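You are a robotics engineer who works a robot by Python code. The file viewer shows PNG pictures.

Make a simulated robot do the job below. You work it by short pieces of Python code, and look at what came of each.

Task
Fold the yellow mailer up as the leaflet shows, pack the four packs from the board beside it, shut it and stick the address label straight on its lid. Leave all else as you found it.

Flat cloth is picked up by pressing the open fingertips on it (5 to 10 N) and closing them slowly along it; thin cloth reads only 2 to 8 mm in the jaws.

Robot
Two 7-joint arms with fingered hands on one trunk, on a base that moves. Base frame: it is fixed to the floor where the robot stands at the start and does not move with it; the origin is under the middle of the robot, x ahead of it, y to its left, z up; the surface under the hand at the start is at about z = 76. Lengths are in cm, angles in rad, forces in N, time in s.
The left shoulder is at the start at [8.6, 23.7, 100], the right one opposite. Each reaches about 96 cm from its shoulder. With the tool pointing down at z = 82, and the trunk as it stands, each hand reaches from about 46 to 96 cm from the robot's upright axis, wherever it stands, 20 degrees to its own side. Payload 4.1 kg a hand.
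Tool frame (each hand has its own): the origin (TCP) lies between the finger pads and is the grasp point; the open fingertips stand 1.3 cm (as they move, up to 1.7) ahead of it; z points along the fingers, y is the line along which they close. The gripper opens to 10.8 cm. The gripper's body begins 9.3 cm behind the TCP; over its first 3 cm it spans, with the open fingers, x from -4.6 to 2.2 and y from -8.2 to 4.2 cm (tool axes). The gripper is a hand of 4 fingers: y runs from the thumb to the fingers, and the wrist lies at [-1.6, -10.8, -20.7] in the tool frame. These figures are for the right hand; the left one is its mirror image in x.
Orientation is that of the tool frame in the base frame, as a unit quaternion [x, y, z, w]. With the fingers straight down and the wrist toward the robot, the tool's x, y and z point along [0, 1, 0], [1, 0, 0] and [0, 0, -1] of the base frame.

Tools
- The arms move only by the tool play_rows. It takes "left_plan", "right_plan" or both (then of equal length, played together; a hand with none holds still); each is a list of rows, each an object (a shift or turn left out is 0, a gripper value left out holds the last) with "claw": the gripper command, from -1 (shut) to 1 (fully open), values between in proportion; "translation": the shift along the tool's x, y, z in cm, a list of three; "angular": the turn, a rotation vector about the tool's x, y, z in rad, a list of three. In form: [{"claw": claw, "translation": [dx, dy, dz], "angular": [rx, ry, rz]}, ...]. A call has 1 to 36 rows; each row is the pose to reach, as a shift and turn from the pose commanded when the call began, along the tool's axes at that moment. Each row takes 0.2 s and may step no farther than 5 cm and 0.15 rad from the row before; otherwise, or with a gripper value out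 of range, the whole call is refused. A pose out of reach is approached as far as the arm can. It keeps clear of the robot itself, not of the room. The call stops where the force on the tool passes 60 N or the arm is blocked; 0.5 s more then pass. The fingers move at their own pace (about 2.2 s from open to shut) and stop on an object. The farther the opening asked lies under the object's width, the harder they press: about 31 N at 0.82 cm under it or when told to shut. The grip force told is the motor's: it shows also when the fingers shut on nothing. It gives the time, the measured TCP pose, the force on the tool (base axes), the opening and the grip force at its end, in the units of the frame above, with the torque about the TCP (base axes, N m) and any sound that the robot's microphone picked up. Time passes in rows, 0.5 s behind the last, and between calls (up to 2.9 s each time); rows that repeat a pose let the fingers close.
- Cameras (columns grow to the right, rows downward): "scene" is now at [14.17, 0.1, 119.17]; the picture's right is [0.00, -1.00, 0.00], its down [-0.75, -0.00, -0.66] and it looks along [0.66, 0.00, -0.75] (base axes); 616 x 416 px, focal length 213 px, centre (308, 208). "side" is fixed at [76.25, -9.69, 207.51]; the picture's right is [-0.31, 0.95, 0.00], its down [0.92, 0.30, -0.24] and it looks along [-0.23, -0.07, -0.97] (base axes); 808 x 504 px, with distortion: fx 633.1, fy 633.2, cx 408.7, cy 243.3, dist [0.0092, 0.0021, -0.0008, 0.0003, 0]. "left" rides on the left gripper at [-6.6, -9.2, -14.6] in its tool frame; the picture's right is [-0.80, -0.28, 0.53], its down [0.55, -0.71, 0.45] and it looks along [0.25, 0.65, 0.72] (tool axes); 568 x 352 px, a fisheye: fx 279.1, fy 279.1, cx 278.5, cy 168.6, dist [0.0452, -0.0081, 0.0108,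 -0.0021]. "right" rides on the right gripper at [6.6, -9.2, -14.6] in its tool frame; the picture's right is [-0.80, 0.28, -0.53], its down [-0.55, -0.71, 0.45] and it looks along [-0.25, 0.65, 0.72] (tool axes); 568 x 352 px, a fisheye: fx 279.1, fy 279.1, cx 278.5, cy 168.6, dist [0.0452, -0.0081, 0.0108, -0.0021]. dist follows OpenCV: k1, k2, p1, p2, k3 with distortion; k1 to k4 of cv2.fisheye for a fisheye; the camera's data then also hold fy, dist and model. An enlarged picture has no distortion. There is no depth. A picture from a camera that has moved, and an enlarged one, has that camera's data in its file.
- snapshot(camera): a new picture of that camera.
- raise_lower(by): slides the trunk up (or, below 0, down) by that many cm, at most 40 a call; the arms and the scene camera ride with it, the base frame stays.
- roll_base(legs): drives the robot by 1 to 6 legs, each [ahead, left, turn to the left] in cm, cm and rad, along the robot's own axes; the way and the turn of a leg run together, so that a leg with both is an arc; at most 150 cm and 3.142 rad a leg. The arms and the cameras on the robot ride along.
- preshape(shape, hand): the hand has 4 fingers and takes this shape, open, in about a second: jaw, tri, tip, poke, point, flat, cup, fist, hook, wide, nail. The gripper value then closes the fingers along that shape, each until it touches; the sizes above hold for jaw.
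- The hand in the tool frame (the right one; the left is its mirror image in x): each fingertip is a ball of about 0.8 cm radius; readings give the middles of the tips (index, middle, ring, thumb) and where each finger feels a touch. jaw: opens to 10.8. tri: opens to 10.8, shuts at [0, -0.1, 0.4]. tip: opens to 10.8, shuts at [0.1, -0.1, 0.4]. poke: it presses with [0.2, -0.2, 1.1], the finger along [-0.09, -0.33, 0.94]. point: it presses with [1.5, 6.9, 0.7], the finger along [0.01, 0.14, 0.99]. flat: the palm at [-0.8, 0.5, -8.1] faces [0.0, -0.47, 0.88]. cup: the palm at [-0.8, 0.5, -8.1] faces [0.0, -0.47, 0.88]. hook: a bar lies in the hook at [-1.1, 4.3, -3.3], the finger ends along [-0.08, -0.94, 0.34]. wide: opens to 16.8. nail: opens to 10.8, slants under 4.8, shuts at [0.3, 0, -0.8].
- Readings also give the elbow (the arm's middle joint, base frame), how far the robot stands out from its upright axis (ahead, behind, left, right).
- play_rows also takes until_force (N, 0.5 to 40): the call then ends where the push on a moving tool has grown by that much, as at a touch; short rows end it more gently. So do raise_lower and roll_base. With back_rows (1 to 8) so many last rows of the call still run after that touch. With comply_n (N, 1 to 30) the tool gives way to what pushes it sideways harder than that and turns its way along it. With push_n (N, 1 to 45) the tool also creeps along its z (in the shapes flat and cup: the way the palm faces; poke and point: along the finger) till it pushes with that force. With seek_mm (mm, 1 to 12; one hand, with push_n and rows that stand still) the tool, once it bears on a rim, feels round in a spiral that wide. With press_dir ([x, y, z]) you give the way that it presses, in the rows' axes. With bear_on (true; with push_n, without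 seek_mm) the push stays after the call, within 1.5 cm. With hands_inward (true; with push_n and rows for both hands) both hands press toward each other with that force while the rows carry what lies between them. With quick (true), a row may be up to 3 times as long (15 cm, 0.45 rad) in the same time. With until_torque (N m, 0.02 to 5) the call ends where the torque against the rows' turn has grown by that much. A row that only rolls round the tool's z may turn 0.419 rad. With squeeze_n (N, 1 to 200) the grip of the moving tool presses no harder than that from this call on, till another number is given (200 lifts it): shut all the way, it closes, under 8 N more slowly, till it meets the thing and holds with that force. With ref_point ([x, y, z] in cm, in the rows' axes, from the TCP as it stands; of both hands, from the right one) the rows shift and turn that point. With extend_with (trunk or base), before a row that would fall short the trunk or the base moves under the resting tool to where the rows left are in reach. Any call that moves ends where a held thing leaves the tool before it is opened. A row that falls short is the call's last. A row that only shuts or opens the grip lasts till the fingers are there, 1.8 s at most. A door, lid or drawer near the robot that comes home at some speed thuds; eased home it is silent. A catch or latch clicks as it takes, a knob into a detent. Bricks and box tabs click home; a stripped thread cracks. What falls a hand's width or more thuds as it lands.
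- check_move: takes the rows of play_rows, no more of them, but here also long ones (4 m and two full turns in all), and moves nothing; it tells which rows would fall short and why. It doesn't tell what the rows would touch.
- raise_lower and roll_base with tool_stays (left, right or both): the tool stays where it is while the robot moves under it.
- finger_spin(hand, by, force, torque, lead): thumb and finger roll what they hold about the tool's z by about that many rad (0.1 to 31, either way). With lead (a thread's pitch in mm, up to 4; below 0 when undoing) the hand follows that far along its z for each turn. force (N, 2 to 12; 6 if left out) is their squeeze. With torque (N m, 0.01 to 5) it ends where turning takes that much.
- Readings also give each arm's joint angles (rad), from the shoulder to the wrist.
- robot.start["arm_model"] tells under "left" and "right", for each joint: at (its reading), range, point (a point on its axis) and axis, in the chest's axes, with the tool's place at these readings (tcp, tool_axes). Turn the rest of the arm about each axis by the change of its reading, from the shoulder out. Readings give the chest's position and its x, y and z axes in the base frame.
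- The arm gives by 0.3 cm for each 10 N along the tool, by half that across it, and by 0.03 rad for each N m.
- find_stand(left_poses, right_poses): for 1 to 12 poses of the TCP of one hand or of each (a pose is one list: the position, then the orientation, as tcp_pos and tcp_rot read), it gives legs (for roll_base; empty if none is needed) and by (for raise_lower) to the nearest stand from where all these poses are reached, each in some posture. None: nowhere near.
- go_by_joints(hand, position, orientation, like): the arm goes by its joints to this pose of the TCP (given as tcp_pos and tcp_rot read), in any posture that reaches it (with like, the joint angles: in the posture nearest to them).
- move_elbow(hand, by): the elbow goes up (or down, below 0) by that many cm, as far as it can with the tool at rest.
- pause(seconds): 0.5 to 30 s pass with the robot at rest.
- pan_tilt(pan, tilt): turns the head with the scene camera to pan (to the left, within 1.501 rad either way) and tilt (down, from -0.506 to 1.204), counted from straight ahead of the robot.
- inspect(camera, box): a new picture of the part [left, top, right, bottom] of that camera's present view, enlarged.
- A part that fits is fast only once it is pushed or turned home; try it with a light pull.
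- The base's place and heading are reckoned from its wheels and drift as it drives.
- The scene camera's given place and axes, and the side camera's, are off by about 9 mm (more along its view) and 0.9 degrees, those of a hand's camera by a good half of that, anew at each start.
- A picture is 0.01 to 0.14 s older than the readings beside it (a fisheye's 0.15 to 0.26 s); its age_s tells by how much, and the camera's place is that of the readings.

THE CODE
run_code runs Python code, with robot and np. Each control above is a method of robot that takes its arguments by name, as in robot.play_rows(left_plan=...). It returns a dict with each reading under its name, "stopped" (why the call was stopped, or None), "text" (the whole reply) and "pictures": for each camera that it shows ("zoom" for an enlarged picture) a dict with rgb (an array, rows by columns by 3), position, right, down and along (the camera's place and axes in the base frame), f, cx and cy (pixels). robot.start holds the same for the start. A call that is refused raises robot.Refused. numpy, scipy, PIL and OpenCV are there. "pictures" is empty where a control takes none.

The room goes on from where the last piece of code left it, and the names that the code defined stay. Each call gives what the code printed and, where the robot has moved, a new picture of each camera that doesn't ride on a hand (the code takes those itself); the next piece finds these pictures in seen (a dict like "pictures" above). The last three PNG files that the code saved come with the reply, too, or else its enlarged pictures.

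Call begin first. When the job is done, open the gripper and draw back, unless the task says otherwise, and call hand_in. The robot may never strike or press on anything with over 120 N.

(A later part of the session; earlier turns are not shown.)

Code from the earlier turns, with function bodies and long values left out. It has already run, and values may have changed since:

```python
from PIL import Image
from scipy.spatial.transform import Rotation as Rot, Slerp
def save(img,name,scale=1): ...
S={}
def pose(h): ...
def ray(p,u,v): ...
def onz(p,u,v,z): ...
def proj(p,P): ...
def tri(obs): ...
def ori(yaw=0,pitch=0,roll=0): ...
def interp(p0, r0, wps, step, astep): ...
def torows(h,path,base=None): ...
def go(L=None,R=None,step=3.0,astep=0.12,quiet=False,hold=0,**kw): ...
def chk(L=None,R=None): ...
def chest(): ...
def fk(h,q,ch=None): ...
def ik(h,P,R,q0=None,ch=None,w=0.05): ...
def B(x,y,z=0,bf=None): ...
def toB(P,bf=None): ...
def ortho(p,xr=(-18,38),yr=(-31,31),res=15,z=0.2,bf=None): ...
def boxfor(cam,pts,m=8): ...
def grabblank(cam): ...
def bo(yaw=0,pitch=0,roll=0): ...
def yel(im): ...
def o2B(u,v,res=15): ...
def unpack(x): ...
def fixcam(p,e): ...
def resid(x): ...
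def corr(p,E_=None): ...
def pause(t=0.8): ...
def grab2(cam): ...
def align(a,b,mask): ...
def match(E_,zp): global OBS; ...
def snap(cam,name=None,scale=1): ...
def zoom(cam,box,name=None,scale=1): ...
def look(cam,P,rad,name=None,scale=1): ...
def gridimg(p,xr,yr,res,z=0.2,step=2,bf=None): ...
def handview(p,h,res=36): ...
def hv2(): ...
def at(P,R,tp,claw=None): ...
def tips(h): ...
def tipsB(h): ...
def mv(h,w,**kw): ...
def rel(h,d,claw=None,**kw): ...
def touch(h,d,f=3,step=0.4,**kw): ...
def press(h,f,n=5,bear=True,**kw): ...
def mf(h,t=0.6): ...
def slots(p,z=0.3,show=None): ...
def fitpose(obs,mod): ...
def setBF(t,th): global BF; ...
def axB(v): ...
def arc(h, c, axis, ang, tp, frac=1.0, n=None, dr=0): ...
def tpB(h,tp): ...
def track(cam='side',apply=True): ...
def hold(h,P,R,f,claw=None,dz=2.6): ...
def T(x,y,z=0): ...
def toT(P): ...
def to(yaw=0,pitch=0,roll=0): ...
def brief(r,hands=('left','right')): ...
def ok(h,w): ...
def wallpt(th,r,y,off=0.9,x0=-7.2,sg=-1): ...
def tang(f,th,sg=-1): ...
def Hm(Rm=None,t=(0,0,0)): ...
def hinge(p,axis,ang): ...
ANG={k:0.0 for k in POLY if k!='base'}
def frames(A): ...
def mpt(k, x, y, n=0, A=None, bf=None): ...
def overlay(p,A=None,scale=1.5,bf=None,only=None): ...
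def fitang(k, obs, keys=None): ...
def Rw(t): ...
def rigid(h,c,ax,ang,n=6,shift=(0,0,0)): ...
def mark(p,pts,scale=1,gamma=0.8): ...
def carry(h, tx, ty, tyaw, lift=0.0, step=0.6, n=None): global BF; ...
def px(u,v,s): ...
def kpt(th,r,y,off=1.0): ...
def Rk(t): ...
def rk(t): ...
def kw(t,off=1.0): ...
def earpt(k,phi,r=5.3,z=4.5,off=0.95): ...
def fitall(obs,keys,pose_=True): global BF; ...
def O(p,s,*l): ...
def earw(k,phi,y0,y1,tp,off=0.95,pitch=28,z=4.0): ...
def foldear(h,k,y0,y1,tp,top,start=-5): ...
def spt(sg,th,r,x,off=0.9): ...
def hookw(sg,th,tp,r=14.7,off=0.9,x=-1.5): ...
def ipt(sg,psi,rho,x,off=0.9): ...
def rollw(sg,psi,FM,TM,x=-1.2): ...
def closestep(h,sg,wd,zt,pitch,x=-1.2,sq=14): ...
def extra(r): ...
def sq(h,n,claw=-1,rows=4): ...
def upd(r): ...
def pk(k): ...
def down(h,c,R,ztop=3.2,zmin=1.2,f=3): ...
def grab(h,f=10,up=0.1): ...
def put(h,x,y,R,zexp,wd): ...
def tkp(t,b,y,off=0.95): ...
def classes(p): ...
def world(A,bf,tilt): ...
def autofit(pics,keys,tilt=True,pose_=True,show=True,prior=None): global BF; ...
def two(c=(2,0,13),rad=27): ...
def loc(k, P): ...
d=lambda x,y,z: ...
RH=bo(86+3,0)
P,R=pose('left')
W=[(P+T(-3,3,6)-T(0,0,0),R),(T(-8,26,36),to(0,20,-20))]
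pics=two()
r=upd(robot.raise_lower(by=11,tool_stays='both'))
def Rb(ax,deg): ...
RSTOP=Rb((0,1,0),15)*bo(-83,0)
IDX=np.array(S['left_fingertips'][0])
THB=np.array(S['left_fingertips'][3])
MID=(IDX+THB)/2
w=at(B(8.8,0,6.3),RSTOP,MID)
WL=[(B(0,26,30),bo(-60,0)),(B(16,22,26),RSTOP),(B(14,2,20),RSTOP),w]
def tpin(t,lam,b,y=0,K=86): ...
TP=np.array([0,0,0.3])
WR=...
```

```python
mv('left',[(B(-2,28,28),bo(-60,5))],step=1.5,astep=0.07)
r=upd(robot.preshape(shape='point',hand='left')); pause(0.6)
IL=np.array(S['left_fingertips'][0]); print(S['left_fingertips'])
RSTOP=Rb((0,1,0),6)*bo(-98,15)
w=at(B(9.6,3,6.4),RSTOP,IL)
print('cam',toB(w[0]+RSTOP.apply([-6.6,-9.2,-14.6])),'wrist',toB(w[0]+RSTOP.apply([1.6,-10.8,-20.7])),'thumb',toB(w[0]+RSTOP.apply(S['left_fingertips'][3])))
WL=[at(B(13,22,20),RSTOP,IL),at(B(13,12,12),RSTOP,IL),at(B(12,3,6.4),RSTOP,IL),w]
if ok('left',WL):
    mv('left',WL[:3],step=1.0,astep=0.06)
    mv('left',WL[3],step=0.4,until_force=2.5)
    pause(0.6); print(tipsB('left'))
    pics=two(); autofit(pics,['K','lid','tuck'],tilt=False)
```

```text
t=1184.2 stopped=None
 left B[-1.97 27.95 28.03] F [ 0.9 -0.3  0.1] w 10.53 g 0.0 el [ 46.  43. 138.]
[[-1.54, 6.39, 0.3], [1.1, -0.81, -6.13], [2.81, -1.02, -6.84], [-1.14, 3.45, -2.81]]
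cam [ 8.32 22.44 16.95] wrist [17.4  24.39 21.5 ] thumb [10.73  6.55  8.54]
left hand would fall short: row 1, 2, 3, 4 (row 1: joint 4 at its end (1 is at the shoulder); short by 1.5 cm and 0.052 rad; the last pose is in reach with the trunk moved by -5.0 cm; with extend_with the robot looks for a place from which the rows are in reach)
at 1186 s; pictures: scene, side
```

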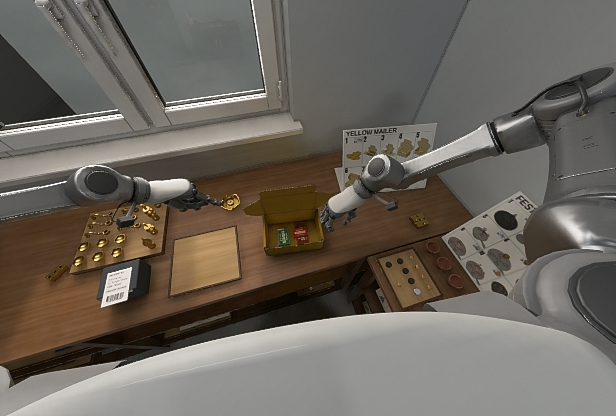

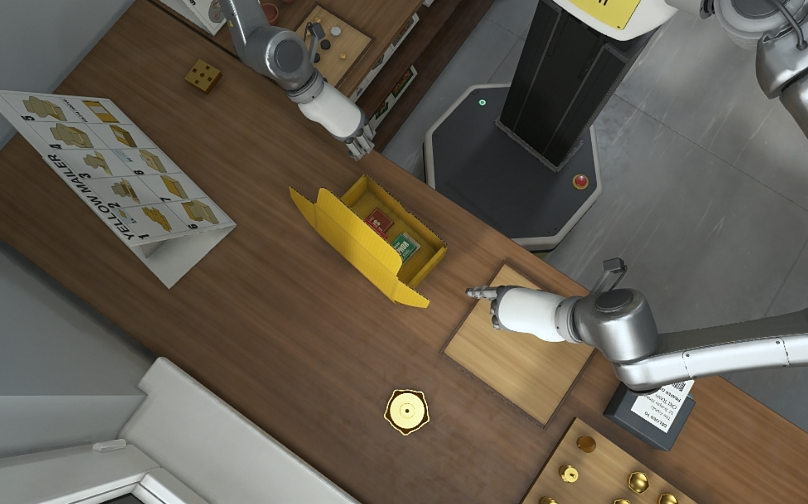

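```python
r=upd(robot.raise_lower(by=-7,tool_stays='both')); print(S['chest position'])
RSTOP=Rb((0,1,0),4)*bo(-95,12)
w=at(B(9.6,3,6.4),RSTOP,IL)
print('cam',toB(w[0]+RSTOP.apply([-6.6,-9.2,-14.6])),'wrist',toB(w[0]+RSTOP.apply([1.6,-10.8,-20.7])),'thumb',toB(w[0]+RSTOP.apply(S['left_fingertips'][3])))
WL=[at(B(11.5,20,24),RSTOP,IL),at(B(11.5,12,13),RSTOP,IL),at(B(11,3,6.4),RSTOP,IL),w]
print(ok('left',WL),ok('right',WR))
```

```text
[0.52, -0.02, 130.73]
cam [ 6.96 21.72 17.95] wrist [15.75 23.83 22.98] thumb [10.47  6.47  8.78]
True True
at 1188 s; pictures: scene, side
```

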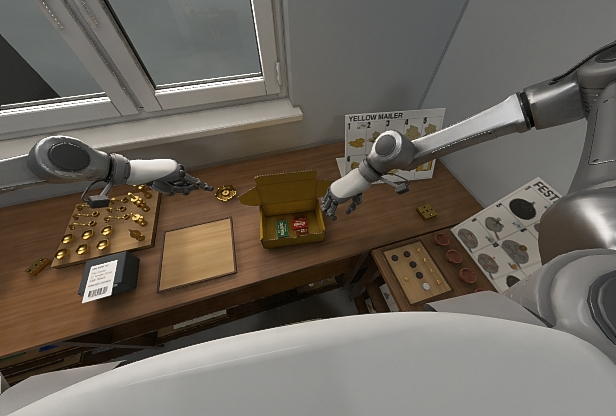

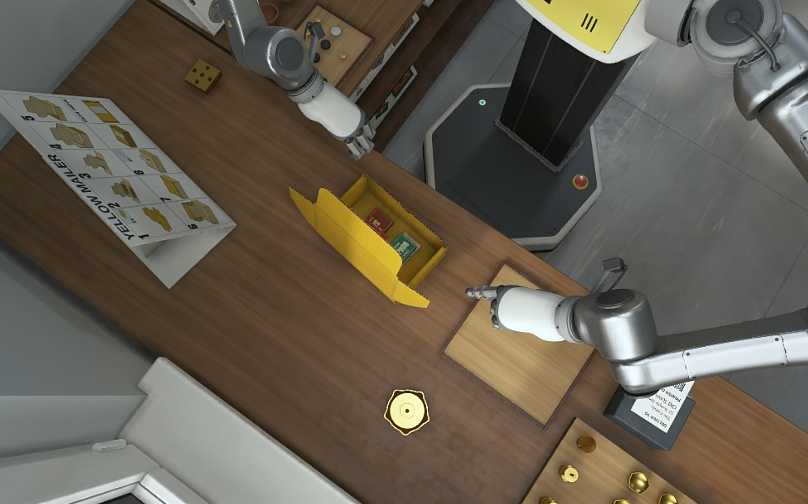

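```python
mv('left',WL[:3],step=1.0,astep=0.06)
mv('left',WL[3],step=0.4,until_force=2.5)
pause(0.6); print(tipsB('left'))
pics=two(); autofit(pics,['K','lid','tuck'],tilt=False)
print(tipsB('left')[0],loc('K',tips('left')[0]))
```

```text
t=1198.7 stopped=None
 left B[13.02  9.09  5.25] F [-0.1  0.  -0.1] w 0.03 g 0.2 el [ 50.  10. 112.]
t=1200.0 stopped=None
 left B[11.64  9.24  5.2 ] F [-0.5 -0.7  0.3] w 0.03 g 0.0 el [ 50.  13. 112.]
[[ 9.8   3.02  6.35]
 [13.29 11.14 10.95]
 [15.06 11.35 11.48]
 [10.51  6.5   8.75]]
{'K': 85.8, 'lid': 14.0, 'tuck': 10.2} tilt 0 T [-4.28  8.37] -7.08
[9.83 3.04 6.35] [13.52  3.04 -2.17]
at 1201 s; pictures: scene, side, b.png, c.png
```

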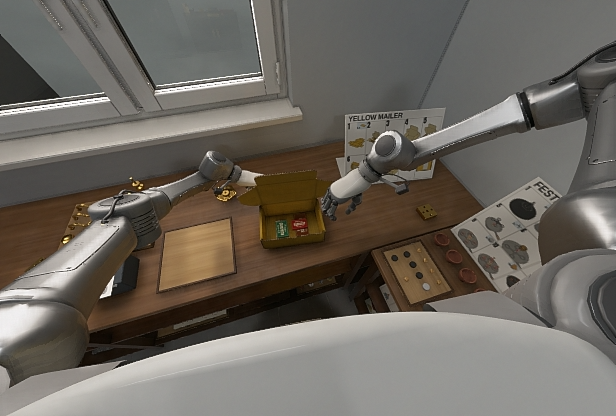

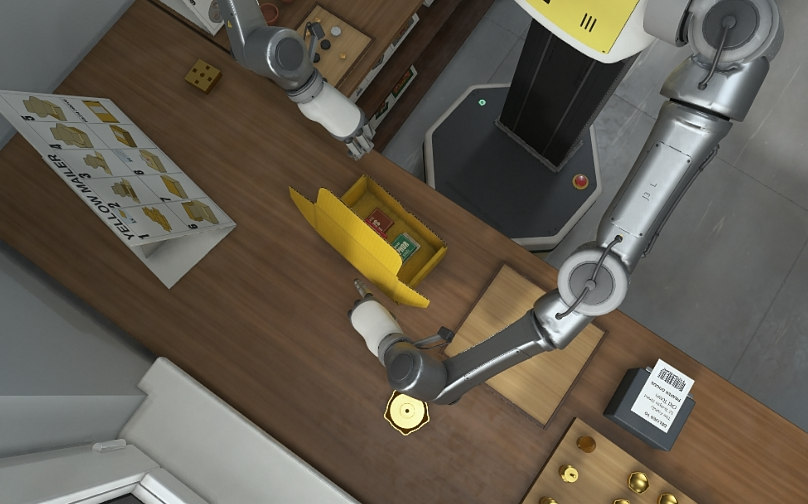

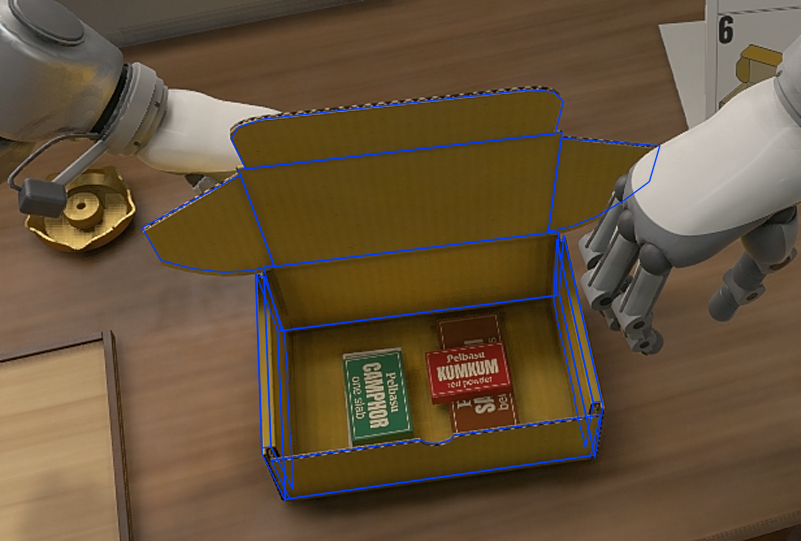

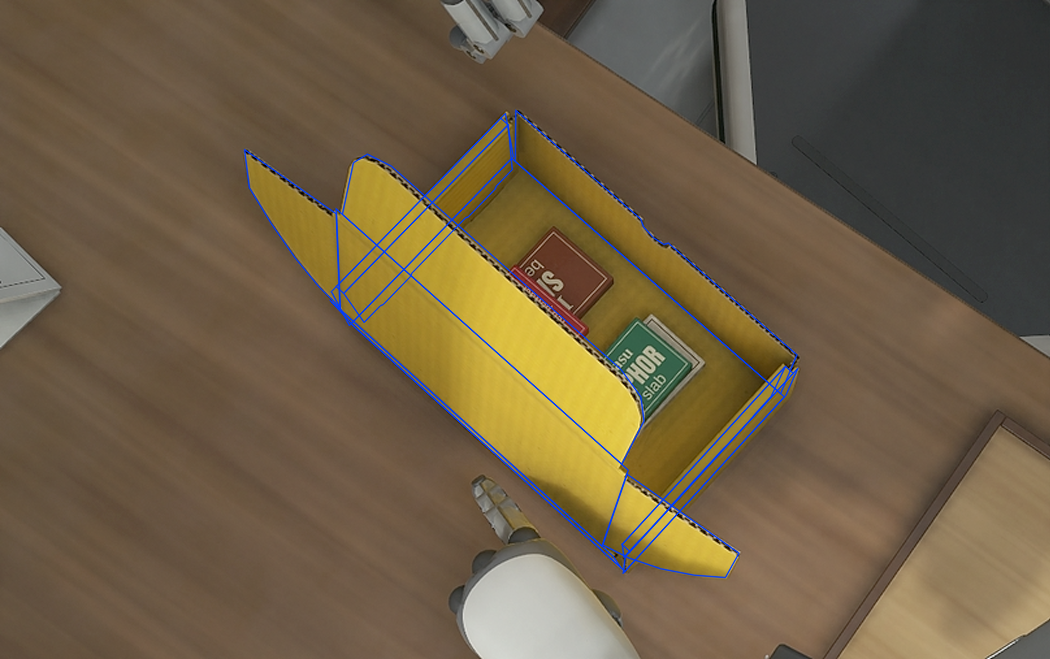

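```python
mv('left',at(B(8.45,3,6.7),RSTOP,IL),step=0.3)
print(S['left_touch'],loc('K',tips('left')[0]))
YP=3.3
lam0=ANG['lid']+ANG['K']-90; t0=ANG['tuck']
def tk(b,y=YP): return mpt('tuck',29.05+b,y,0)
W=[(B(-8,-10,30),bo(50,10),3/5.4-1),at(tk(13,0),bo(10,18),TP),at(tk(9.5),bo(3,20),TP)]
if ok('right',W):
    mv('right',W,step=1.2,astep=0.07)
    mv('right',at(tk(5.8),bo(3,20),TP),step=0.5,until_force=3)
    pause(0.6); print([loc('tuck',p) for p in tips('right')],S['right_elbow'])
    pr=look('right',tk(5),9,'a.png',1.2)
```

```text
t=1202.1 stopped=None
 left B[10.55  9.07  5.42] F [-0.1  0.5 -0.2] w 0.03 g 0.0 el [ 51.  15. 112.]
None [13.68  2.89 -0.86]
t=1208.6 stopped=None
 right B[ 2.04  3.37 31.12] F [-0.2  0.3  0.2] w 2.95 g 0.1 el [ 31. -44. 144.]
t=1210.7 stopped=None
 right B[ 3.3   3.35 27.52] F [-0.7  0.4 -0.7] w 2.95 g 0.1 el [ 32. -44. 140.]
[array([34.69,  4.38, -2.22]), array([34.72,  2.57, -2.33]), array([35.02,  0.72, -2.39]), array([34.77,  3.12,  2.44])] [31.73, -44.18, 140.43]
at 1211 s; pictures: scene, side, a.png
```

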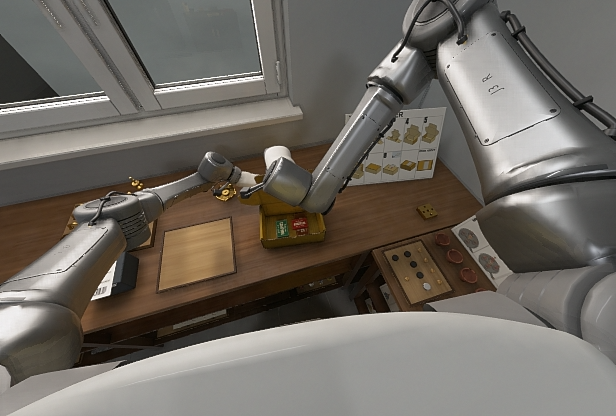

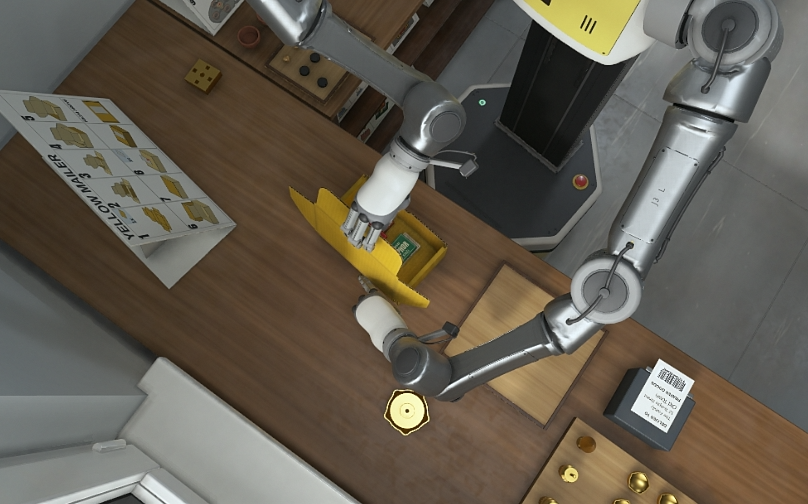

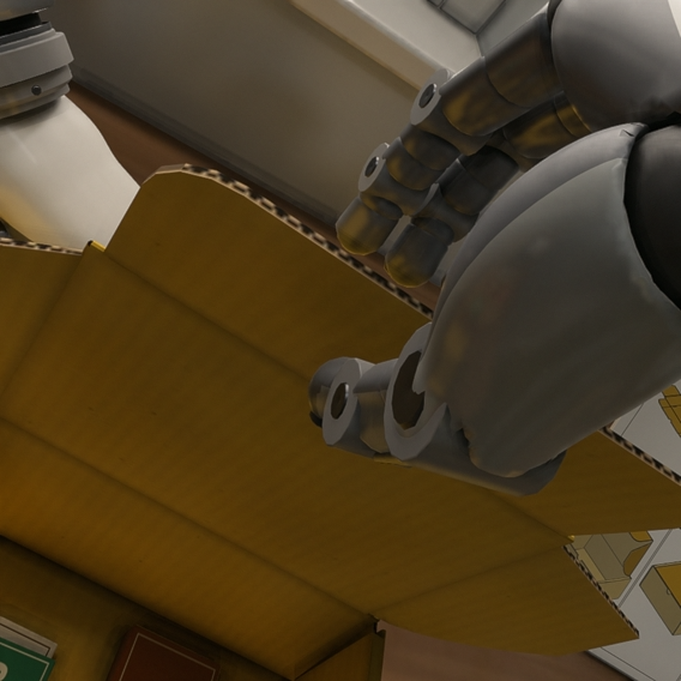

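```python
r=upd(robot.play_rows(right_plan=[{'claw':-1}]*5,squeeze_n=25)); brief(r,('right',))
P,R=pose('right'); lp=loc('tuck',P+R.apply(TP)); bP=lp[0]-29.05; print(lp)
def tw(t,lam,p): return at(tpin(t,lam,bP,YP),bo(3,p),TP)
def path(a,b,n): return [tw(*(np.array(a)+(np.array(b)-np.array(a))*i/n)) for i in range(1,n+1)]
W=path((10,10,20),(18,11,48),6)+path((18,11,48),(35,10,62),6)
r=mv('right',W,step=0.3,astep=0.04,until_force=16)
print(mf('right'),mf('left'),S['right_touch'],S['left_touch'],S['right_elbow'])
ANG.update(tuck=33,lid=14)
pics=two()+[look('right',B(5,3,20),14)]; autofit(pics,['K','lid','tuck'],tilt=False)
```

```text
t=1214.0 stopped=None
 right B[ 3.32  3.4  27.52] F [-1.1 -1.1  0.7] w 0.00 g 25.2 el [ 32. -44. 140.] touch [[0.89, 0.15, 0.42], [-0.89, -0.31, 0.29], [-2.57, -0.5, -0.09], [0.02, -0.33, 0.2]]
[34.81  3.41  0.01]
t=1220.5 stopped=None
 right B[ 0.89  3.3  26.3 ] F [-0.9  3.5  6.5] w 0.00 g 25.1 el [ 25. -46. 113.] touch [[0.91, 0.17, 0.2], [-0.85, 0.02, 0.23], [-2.63, -0.12, -0.18], [0.1, -0.34, 0.43]]
[-2.3   2.42  6.09] [ 1.27 -0.34 -0.14] [[0.96, 0.16, 0.23], [-0.94, -0.12, 0.18], [-2.68, -0.19, -0.23], [0.06, -0.22, 0.23]] [[-2.21, 6.73, -0.52], None, None, None] [25.44, -45.81, 112.92]
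{'K': 89.8, 'lid': 12.1, 'tuck': 26.8} tilt 0 T [-4.48  8.55] -13.39
at 1222 s; pictures: scene, side, b.png, c.png, a.png
```

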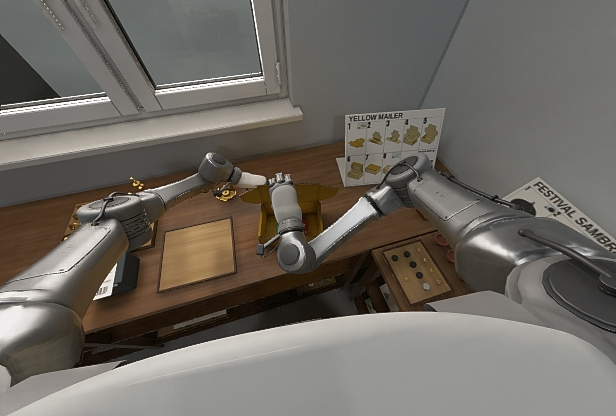

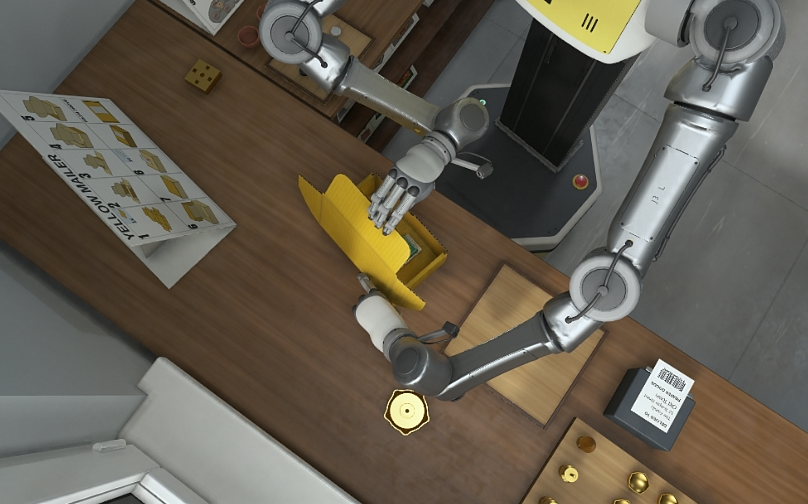

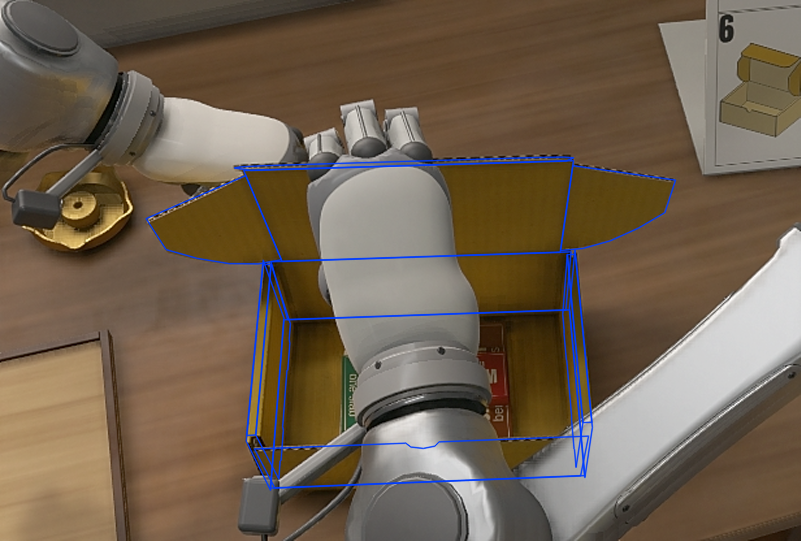

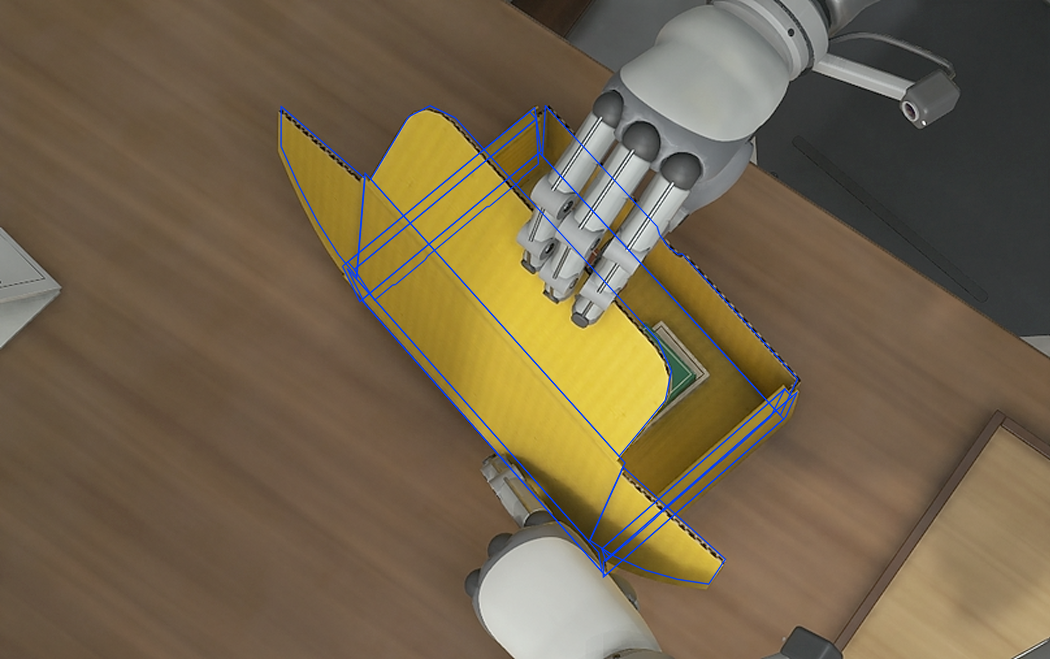

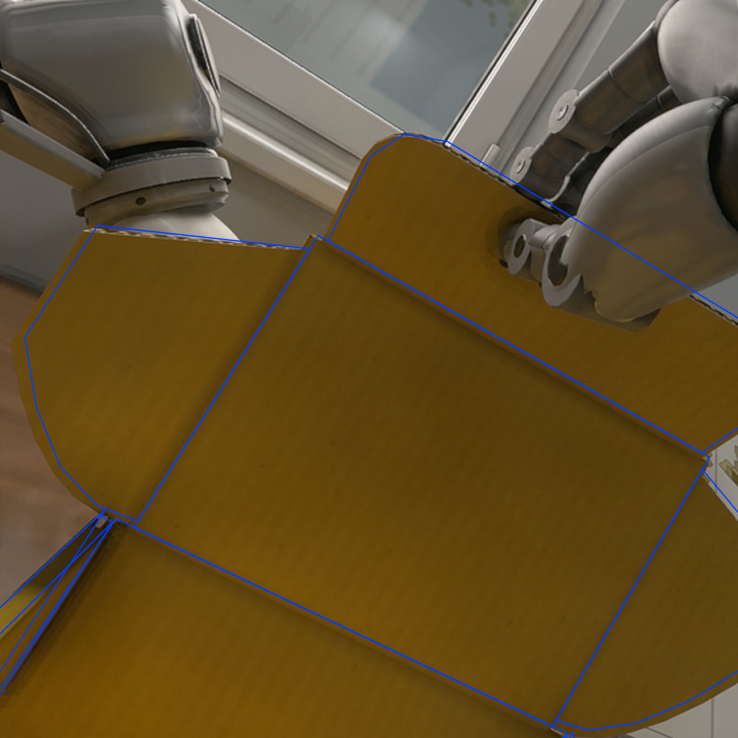

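```python
P,R=pose('right'); R0_=R*Rot.from_euler('z',-3.5,degrees=True)
mv('right',at(P+R.apply(TP),R0_,TP),astep=0.02,quiet=True)
print(mf('right'),mf('left'))
P,R=pose('right'); lp=loc('tuck',P+R.apply(TP)); print(lp); bP=lp[0]-29.05; YP=lp[1]
def tw(t,lam,dp): return at(tpin(t,lam,bP,YP,K=89),Rb((0,-1,0),dp)*R0_,TP)
print(toB(tw(27,12,0)[0]),toB(P))
W=path((27,12,0),(62,10,4),12)
r=mv('right',W,step=0.3,astep=0.04,until_force=14)
print(mf('right'),mf('left'),S['right_touch'],S['left_touch'],S['right_elbow'])
ANG.update(tuck=58,lid=11)
pics=two()+[look('right',B(5,3,20),14)]; autofit(pics,['K','lid','tuck'],tilt=False)
P,R=pose('right'); print(loc('tuck',P+R.apply(TP)))
```

```text
[-2.17  1.4   4.66] [ 0.7   0.65 -0.08]
[34.5   3.28 -0.16]
[ 0.73  3.24 26.12] [ 0.8   3.24 26.25]
t=1227.3 stopped=None
 right B[-0.59  3.25 23.68] F [-2.6  1.5  6.7] w 0.05 g 25.0 el [ 17. -45. 104.] touch [[0.9, 0.1, 0.43], [-0.89, -0.1, 0.45], [-2.75, -0.46, -0.1], [0.01, -0.24, 0.12]]
[-2.53  0.6   6.5 ] [ 2.32 -0.06 -0.32] [[0.87, 0.06, 0.41], [-0.78, -0.05, 0.39], [-2.67, -0.39, -0.04], [0.01, -0.36, 0.12]] [[-2.14, 6.74, -0.5], None, None, None] [17.11, -45.28, 104.52]
{'K': 88.5, 'lid': 11.7, 'tuck': 54.1} tilt 0 T [-4.5   8.53] -13.59
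[34.65  3.29  0.69]
at 1228 s; pictures: scene, side, b.png, c.png, a.png
```

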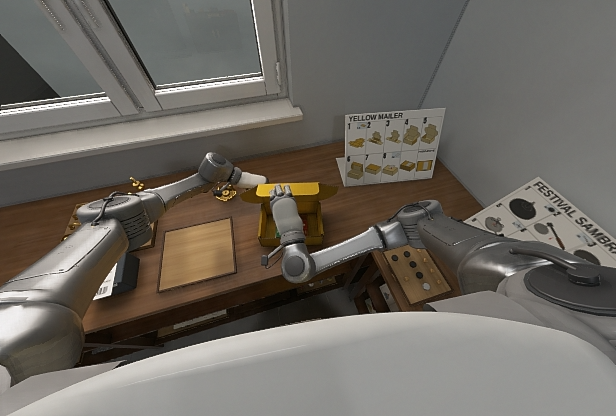

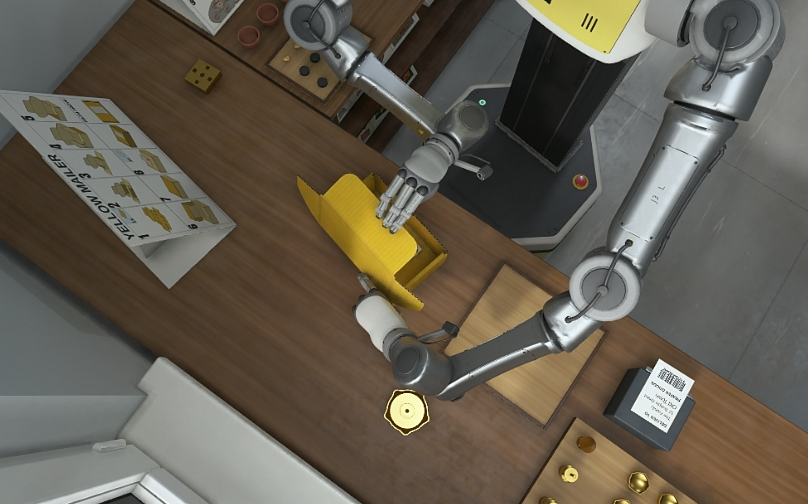

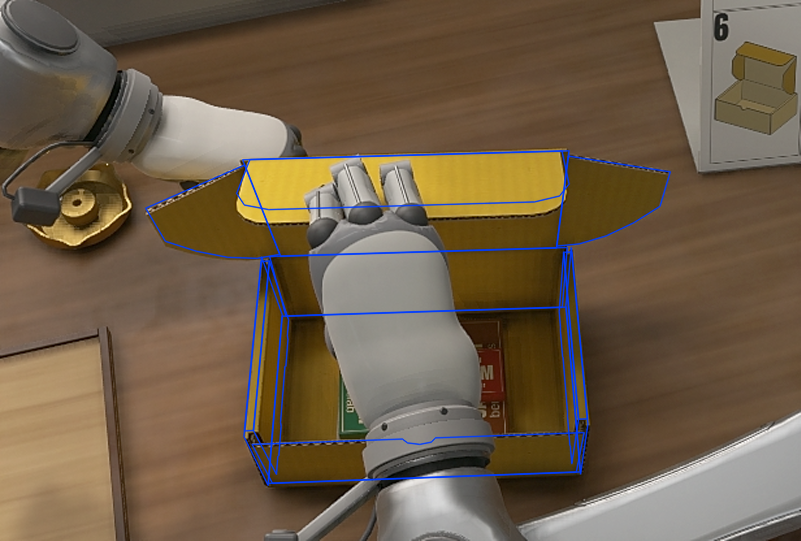

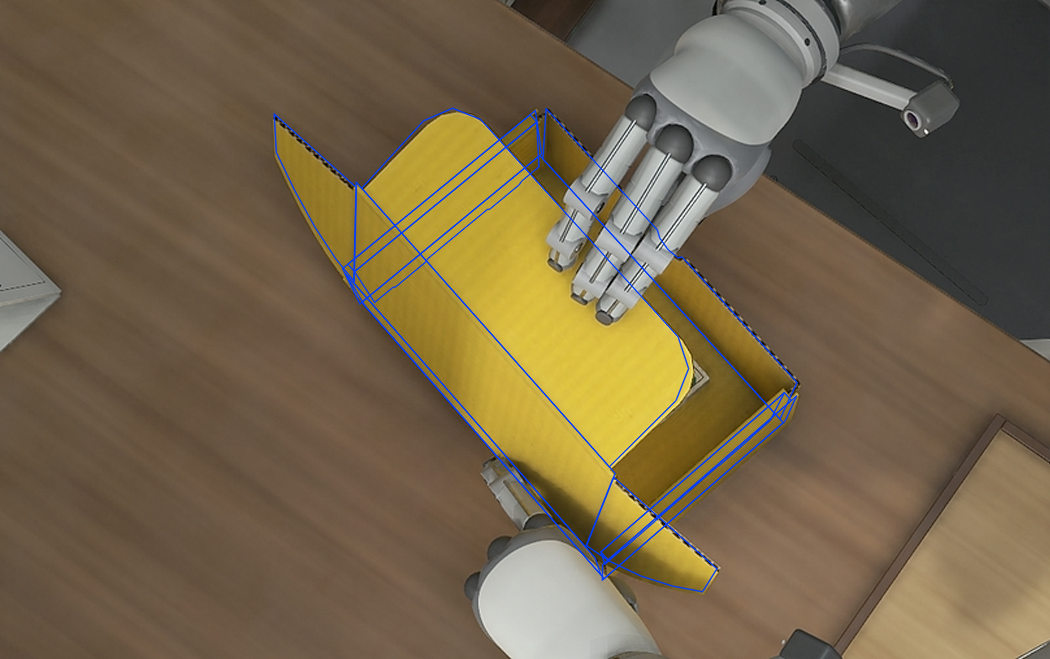

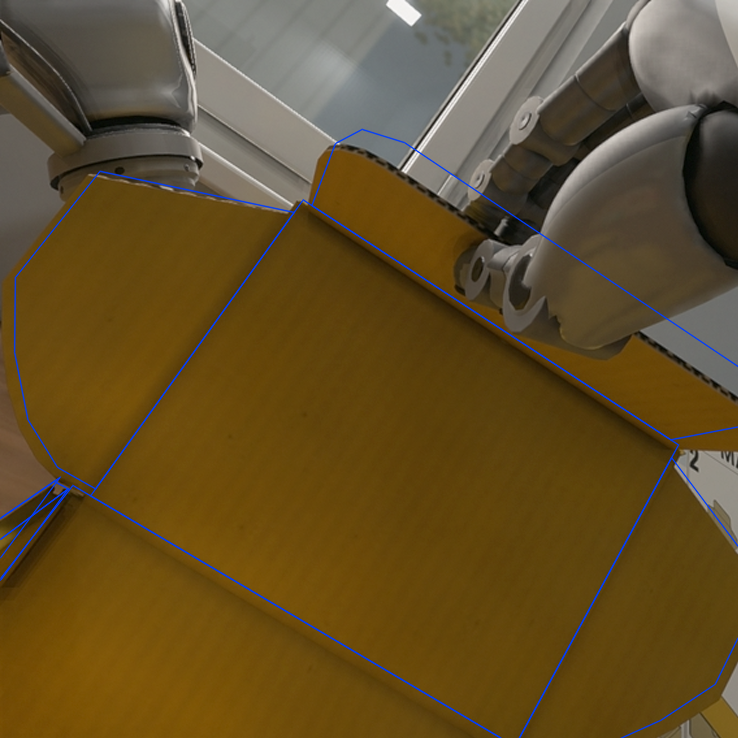

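```python
W=path((62,10,4),(88,7,10),10)
print(ok('right',W[::3]))
r=mv('right',W,step=0.3,astep=0.04,until_force=8)
print(mf('right'),mf('left'),S['right_touch'],S['left_touch'],S['right_elbow'],S['right_width'])
ANG.update(tuck=87,lid=8)
pics=two()+[look('right',B(5,3,20),14)]; autofit(pics[:2],['K','lid'],tilt=False)
Image.fromarray(overlay(pics[2],scale=1.3,only=['lid','tuck'])).save('a.png')
P,R=pose('right'); print(loc('tuck',P+R.apply(TP)))
```

```text
True
t=1231.3 stopped=None
 right B[-0.06  3.15 21.68] F [-3.8 -1.9 10.2] w 0.07 g 24.9 el [ 17. -45. 104.] touch [[0.83, 0.02, 0.49], [-0.72, 0.16, 1.17], [-2.73, -0.4, 0.13], [-0.01, -0.77, -0.44]]
[-2.49 -0.52  9.99] [ 2.98  0.34 -0.26] [[1.37, 0.18, 0.74], [-0.44, 0.17, 1.16], [-2.7, -0.52, 0.14], [-0.02, -0.89, -0.48]] [[-2.11, 6.67, -0.4], None, None, None] [16.87, -44.68, 103.91] 0.03
{'K': 86.7, 'lid': 11.1} tilt 0 T [-4.39  8.42] -12.57
[34.56  3.15 -0.14]
at 1232 s; pictures: scene, side, b.png, c.png, a.png
```

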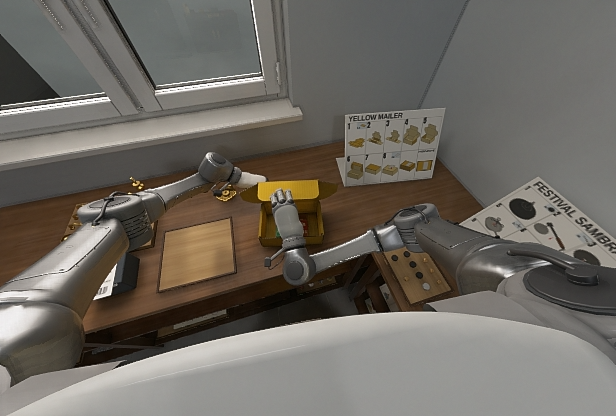

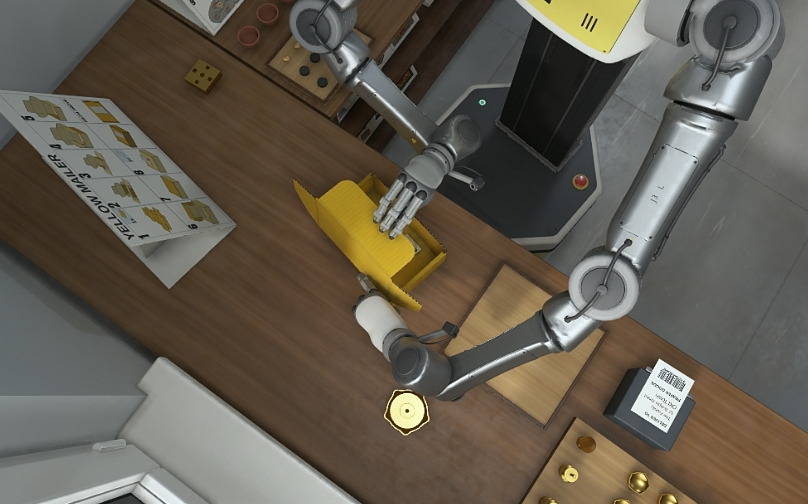

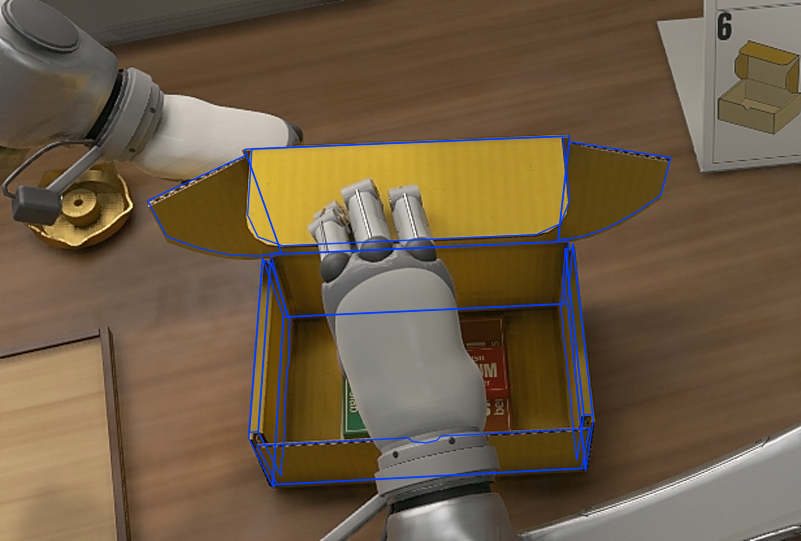

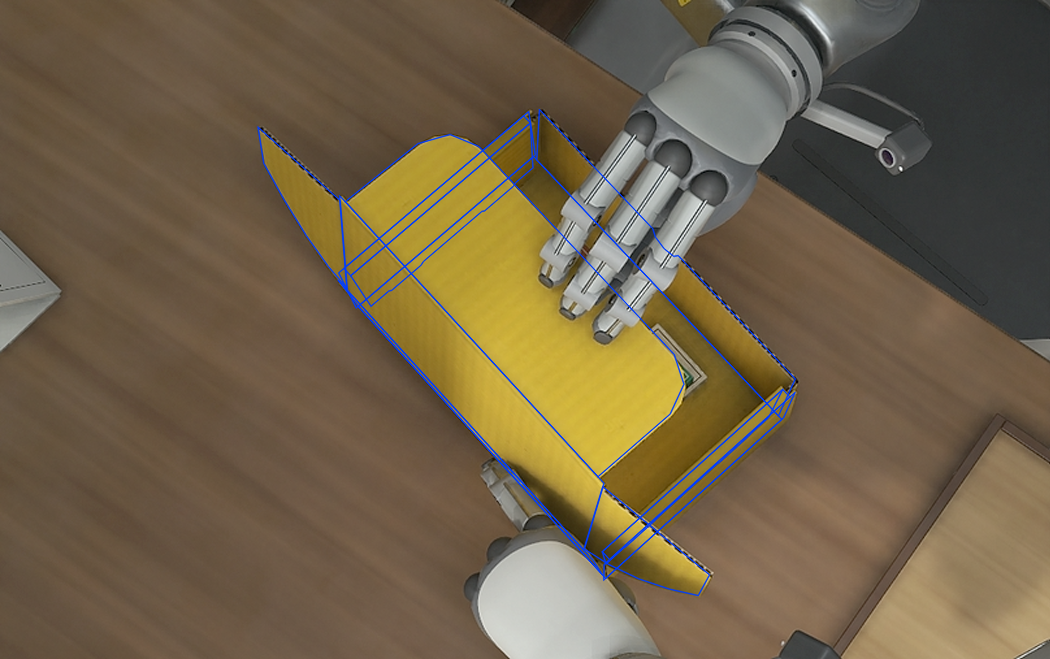

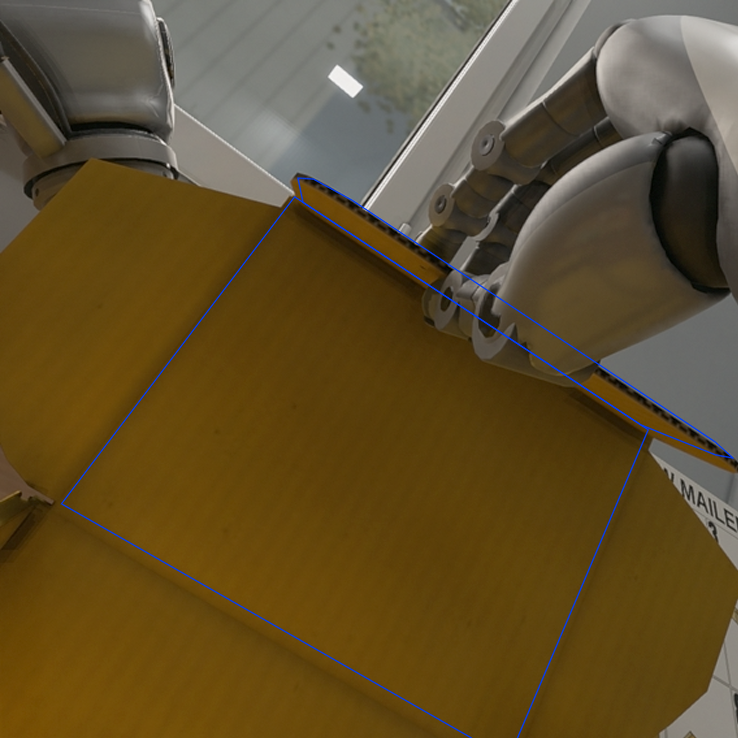

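```python
P,R=pose('right'); f0=tips('right')[1]; print(loc('tuck',f0),S['right_fingertips'])
FM2=np.array([-0.95,1.75,0.4])
r=mv('right',[at(f0,R,FM2,1.8/5.4-1)],step=0.2,hold=2)
print(mf('right'),mf('left'),S['right_touch'],S['right_fingertips'])
P,R=pose('right'); lf=loc('tuck',tips('right')[1]); print(lf)
FM2=np.array(S['right_fingertips'][1])
W=[at(tkp(t,lf[0]-29.05,lf[1],0.8),R,FM2) for t in(91,94,97,100)]
r=mv('right',W,step=0.2)
print(mf('right'),mf('left'),S['right_touch'])
ANG.update(tuck=99)
pics=two()+[look('right',B(5,3,20),14)]; autofit(pics[:2],['K','lid'],tilt=False)
Image.fromarray(overlay(pics[2],scale=1.3,only=['lid','tuck'])).save('a.png')
print(loc('tuck',tips('right')[1]))
```

```text
[34.14  2.47 -0.68] [[1.21, 0.43, 0.28], [-0.77, 0.56, 0.4], [-2.68, 0.1, -0.12], [0.12, -1.09, 0.37]]
t=1234.6 stopped=None
 right B[-0.52  3.2  20.29] F [-1.   0.6  3.2] w 1.70 g 0.1 el [ 17. -44. 103.] touch [[0.92, 1.12, 0.72], [-0.74, 1.08, 0.88], None, None]
[-1.25 -0.04  2.56] [0.19 0.11 0.25] [[0.93, 1.14, 0.62], [-0.84, 1.05, 0.77], None, None] [[0.76, 1.75, 0.39], [-0.88, 1.69, 0.45], [-2.7, 1.72, 0.03], [-0.08, -1.77, 0.29]]
[34.13  2.75 -0.16]
t=1237.9 stopped=None
 right B[-0.29  3.26 19.62] F [-1.  -0.2  2.5] w 1.86 g 0.0 el [ 17. -44. 103.] touch [[0.86, 1.14, 0.79], [-0.68, 1.29, 1.07], None, None]
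[-1.23 -0.03  2.76] [ 0.14 -0.32 -0.31] [[0.92, 1.11, 0.83], [-0.66, 1.36, 1.1], None, None]
{'K': 86.7, 'lid': 13.4} tilt 0 T [-4.6   8.65] -14.01
[33.26  2.42 -0.75]
at 1239 s; pictures: scene, side, b.png, c.png, a.png
```

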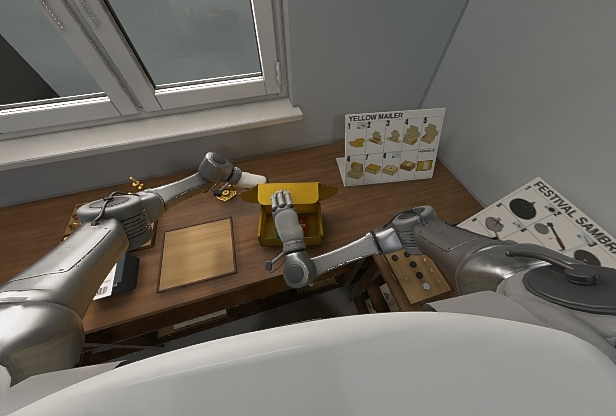

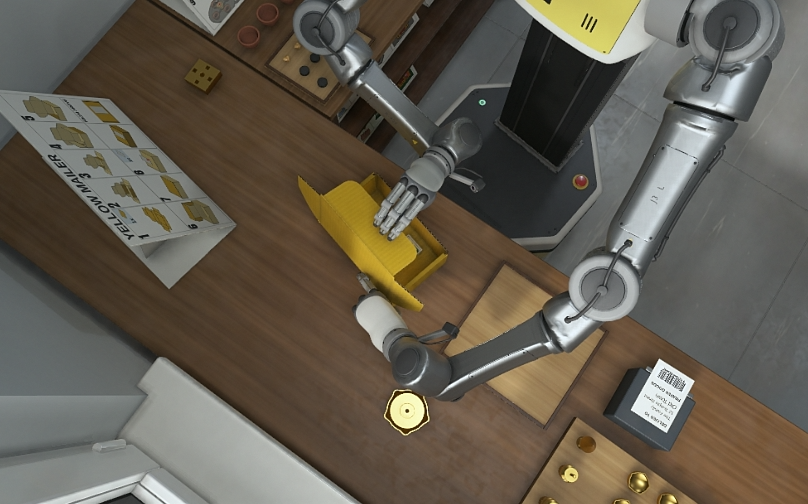

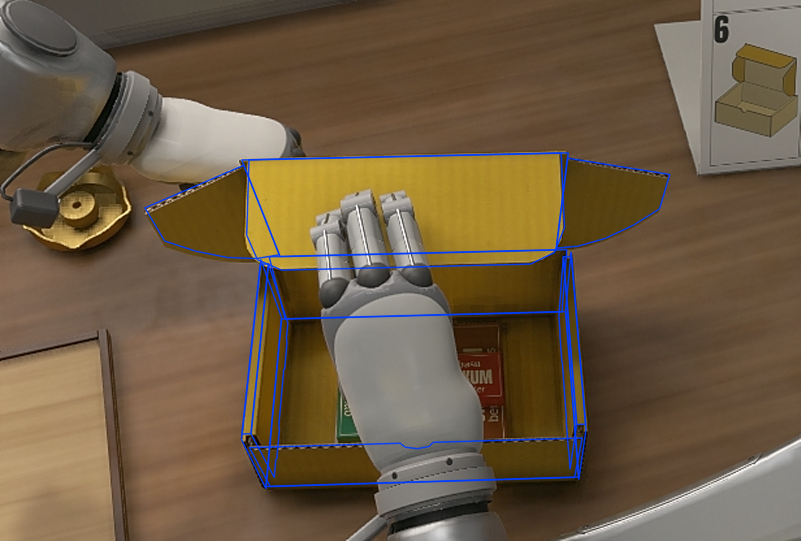

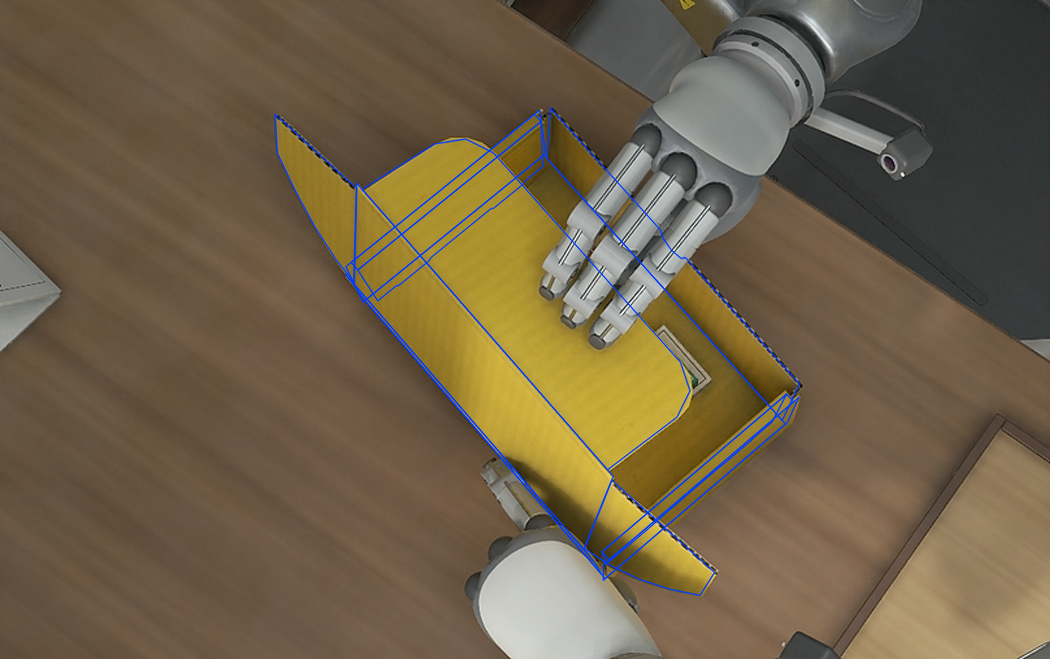

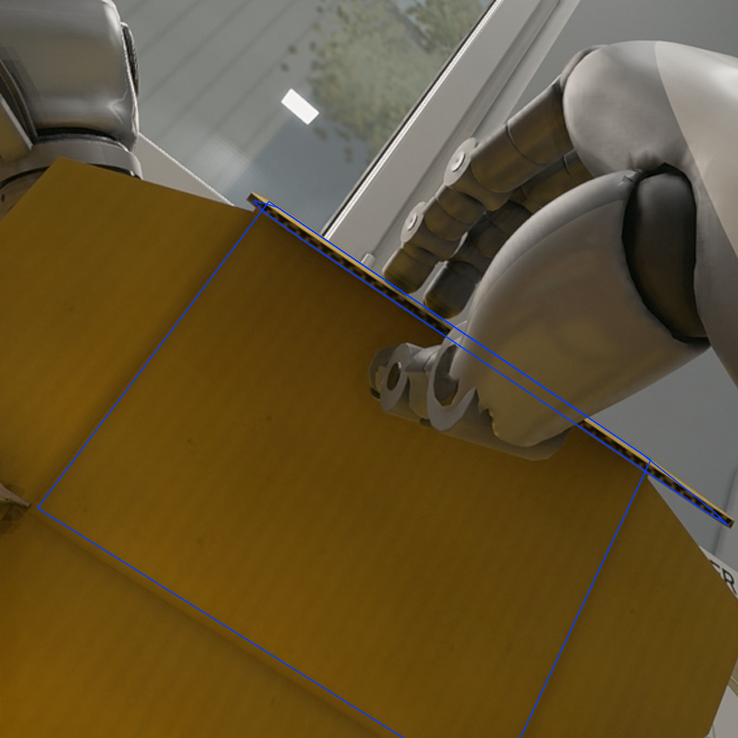

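```python
P,R=pose('right'); d=lambda x,y,z:B(x,y,z)-B(0,0,0)
r=mv('right',[(P+d(0,0,1.2),R,6/5.4-1)],step=0.3,hold=2)
r=mv('right',[(P+d(-3,0,2.2),R),(P+d(-7,-2,4),Rb((0,1,0),20)*R)],step=0.6,astep=0.05)
W=[(B(-8,-12,26),bo(45,30)),(B(-6,-18,22),bo(86,10))]
if ok('right',W): mv('right',W,step=1.2,astep=0.07)
pause(0.6)
ANG.update(tuck=68)
pics=two()+[look('right',B(5,0,20),14)]; autofit(pics,['K','lid','tuck','wL','wR'],tilt=False)
```

```text
t=1240.4 stopped=None
 right B[-0.22  3.07 20.84] F [0.1 0.3 0.1] w 6.07 g 0.0 el [ 17. -45. 104.]
t=1243.8 stopped=None
 right B[-7.11  1.2  23.55] F [ 0.8  0.4 -0.8] w 6.07 g 0.1 el [ 12. -45. 101.]
t=1249.5 stopped=None
 right B[ -6.01 -18.08  22.05] F [ 0.4 -0.1  0. ] w 6.07 g 0.0 el [  2. -63. 134.]
{'K': 85.3, 'lid': 14.6, 'tuck': 69.2, 'wL': 15.2, 'wR': 1.1} tilt 0 T [-4.64  8.67] -14.08
at 1250 s; pictures: scene, side, b.png, c.png, a.png
```

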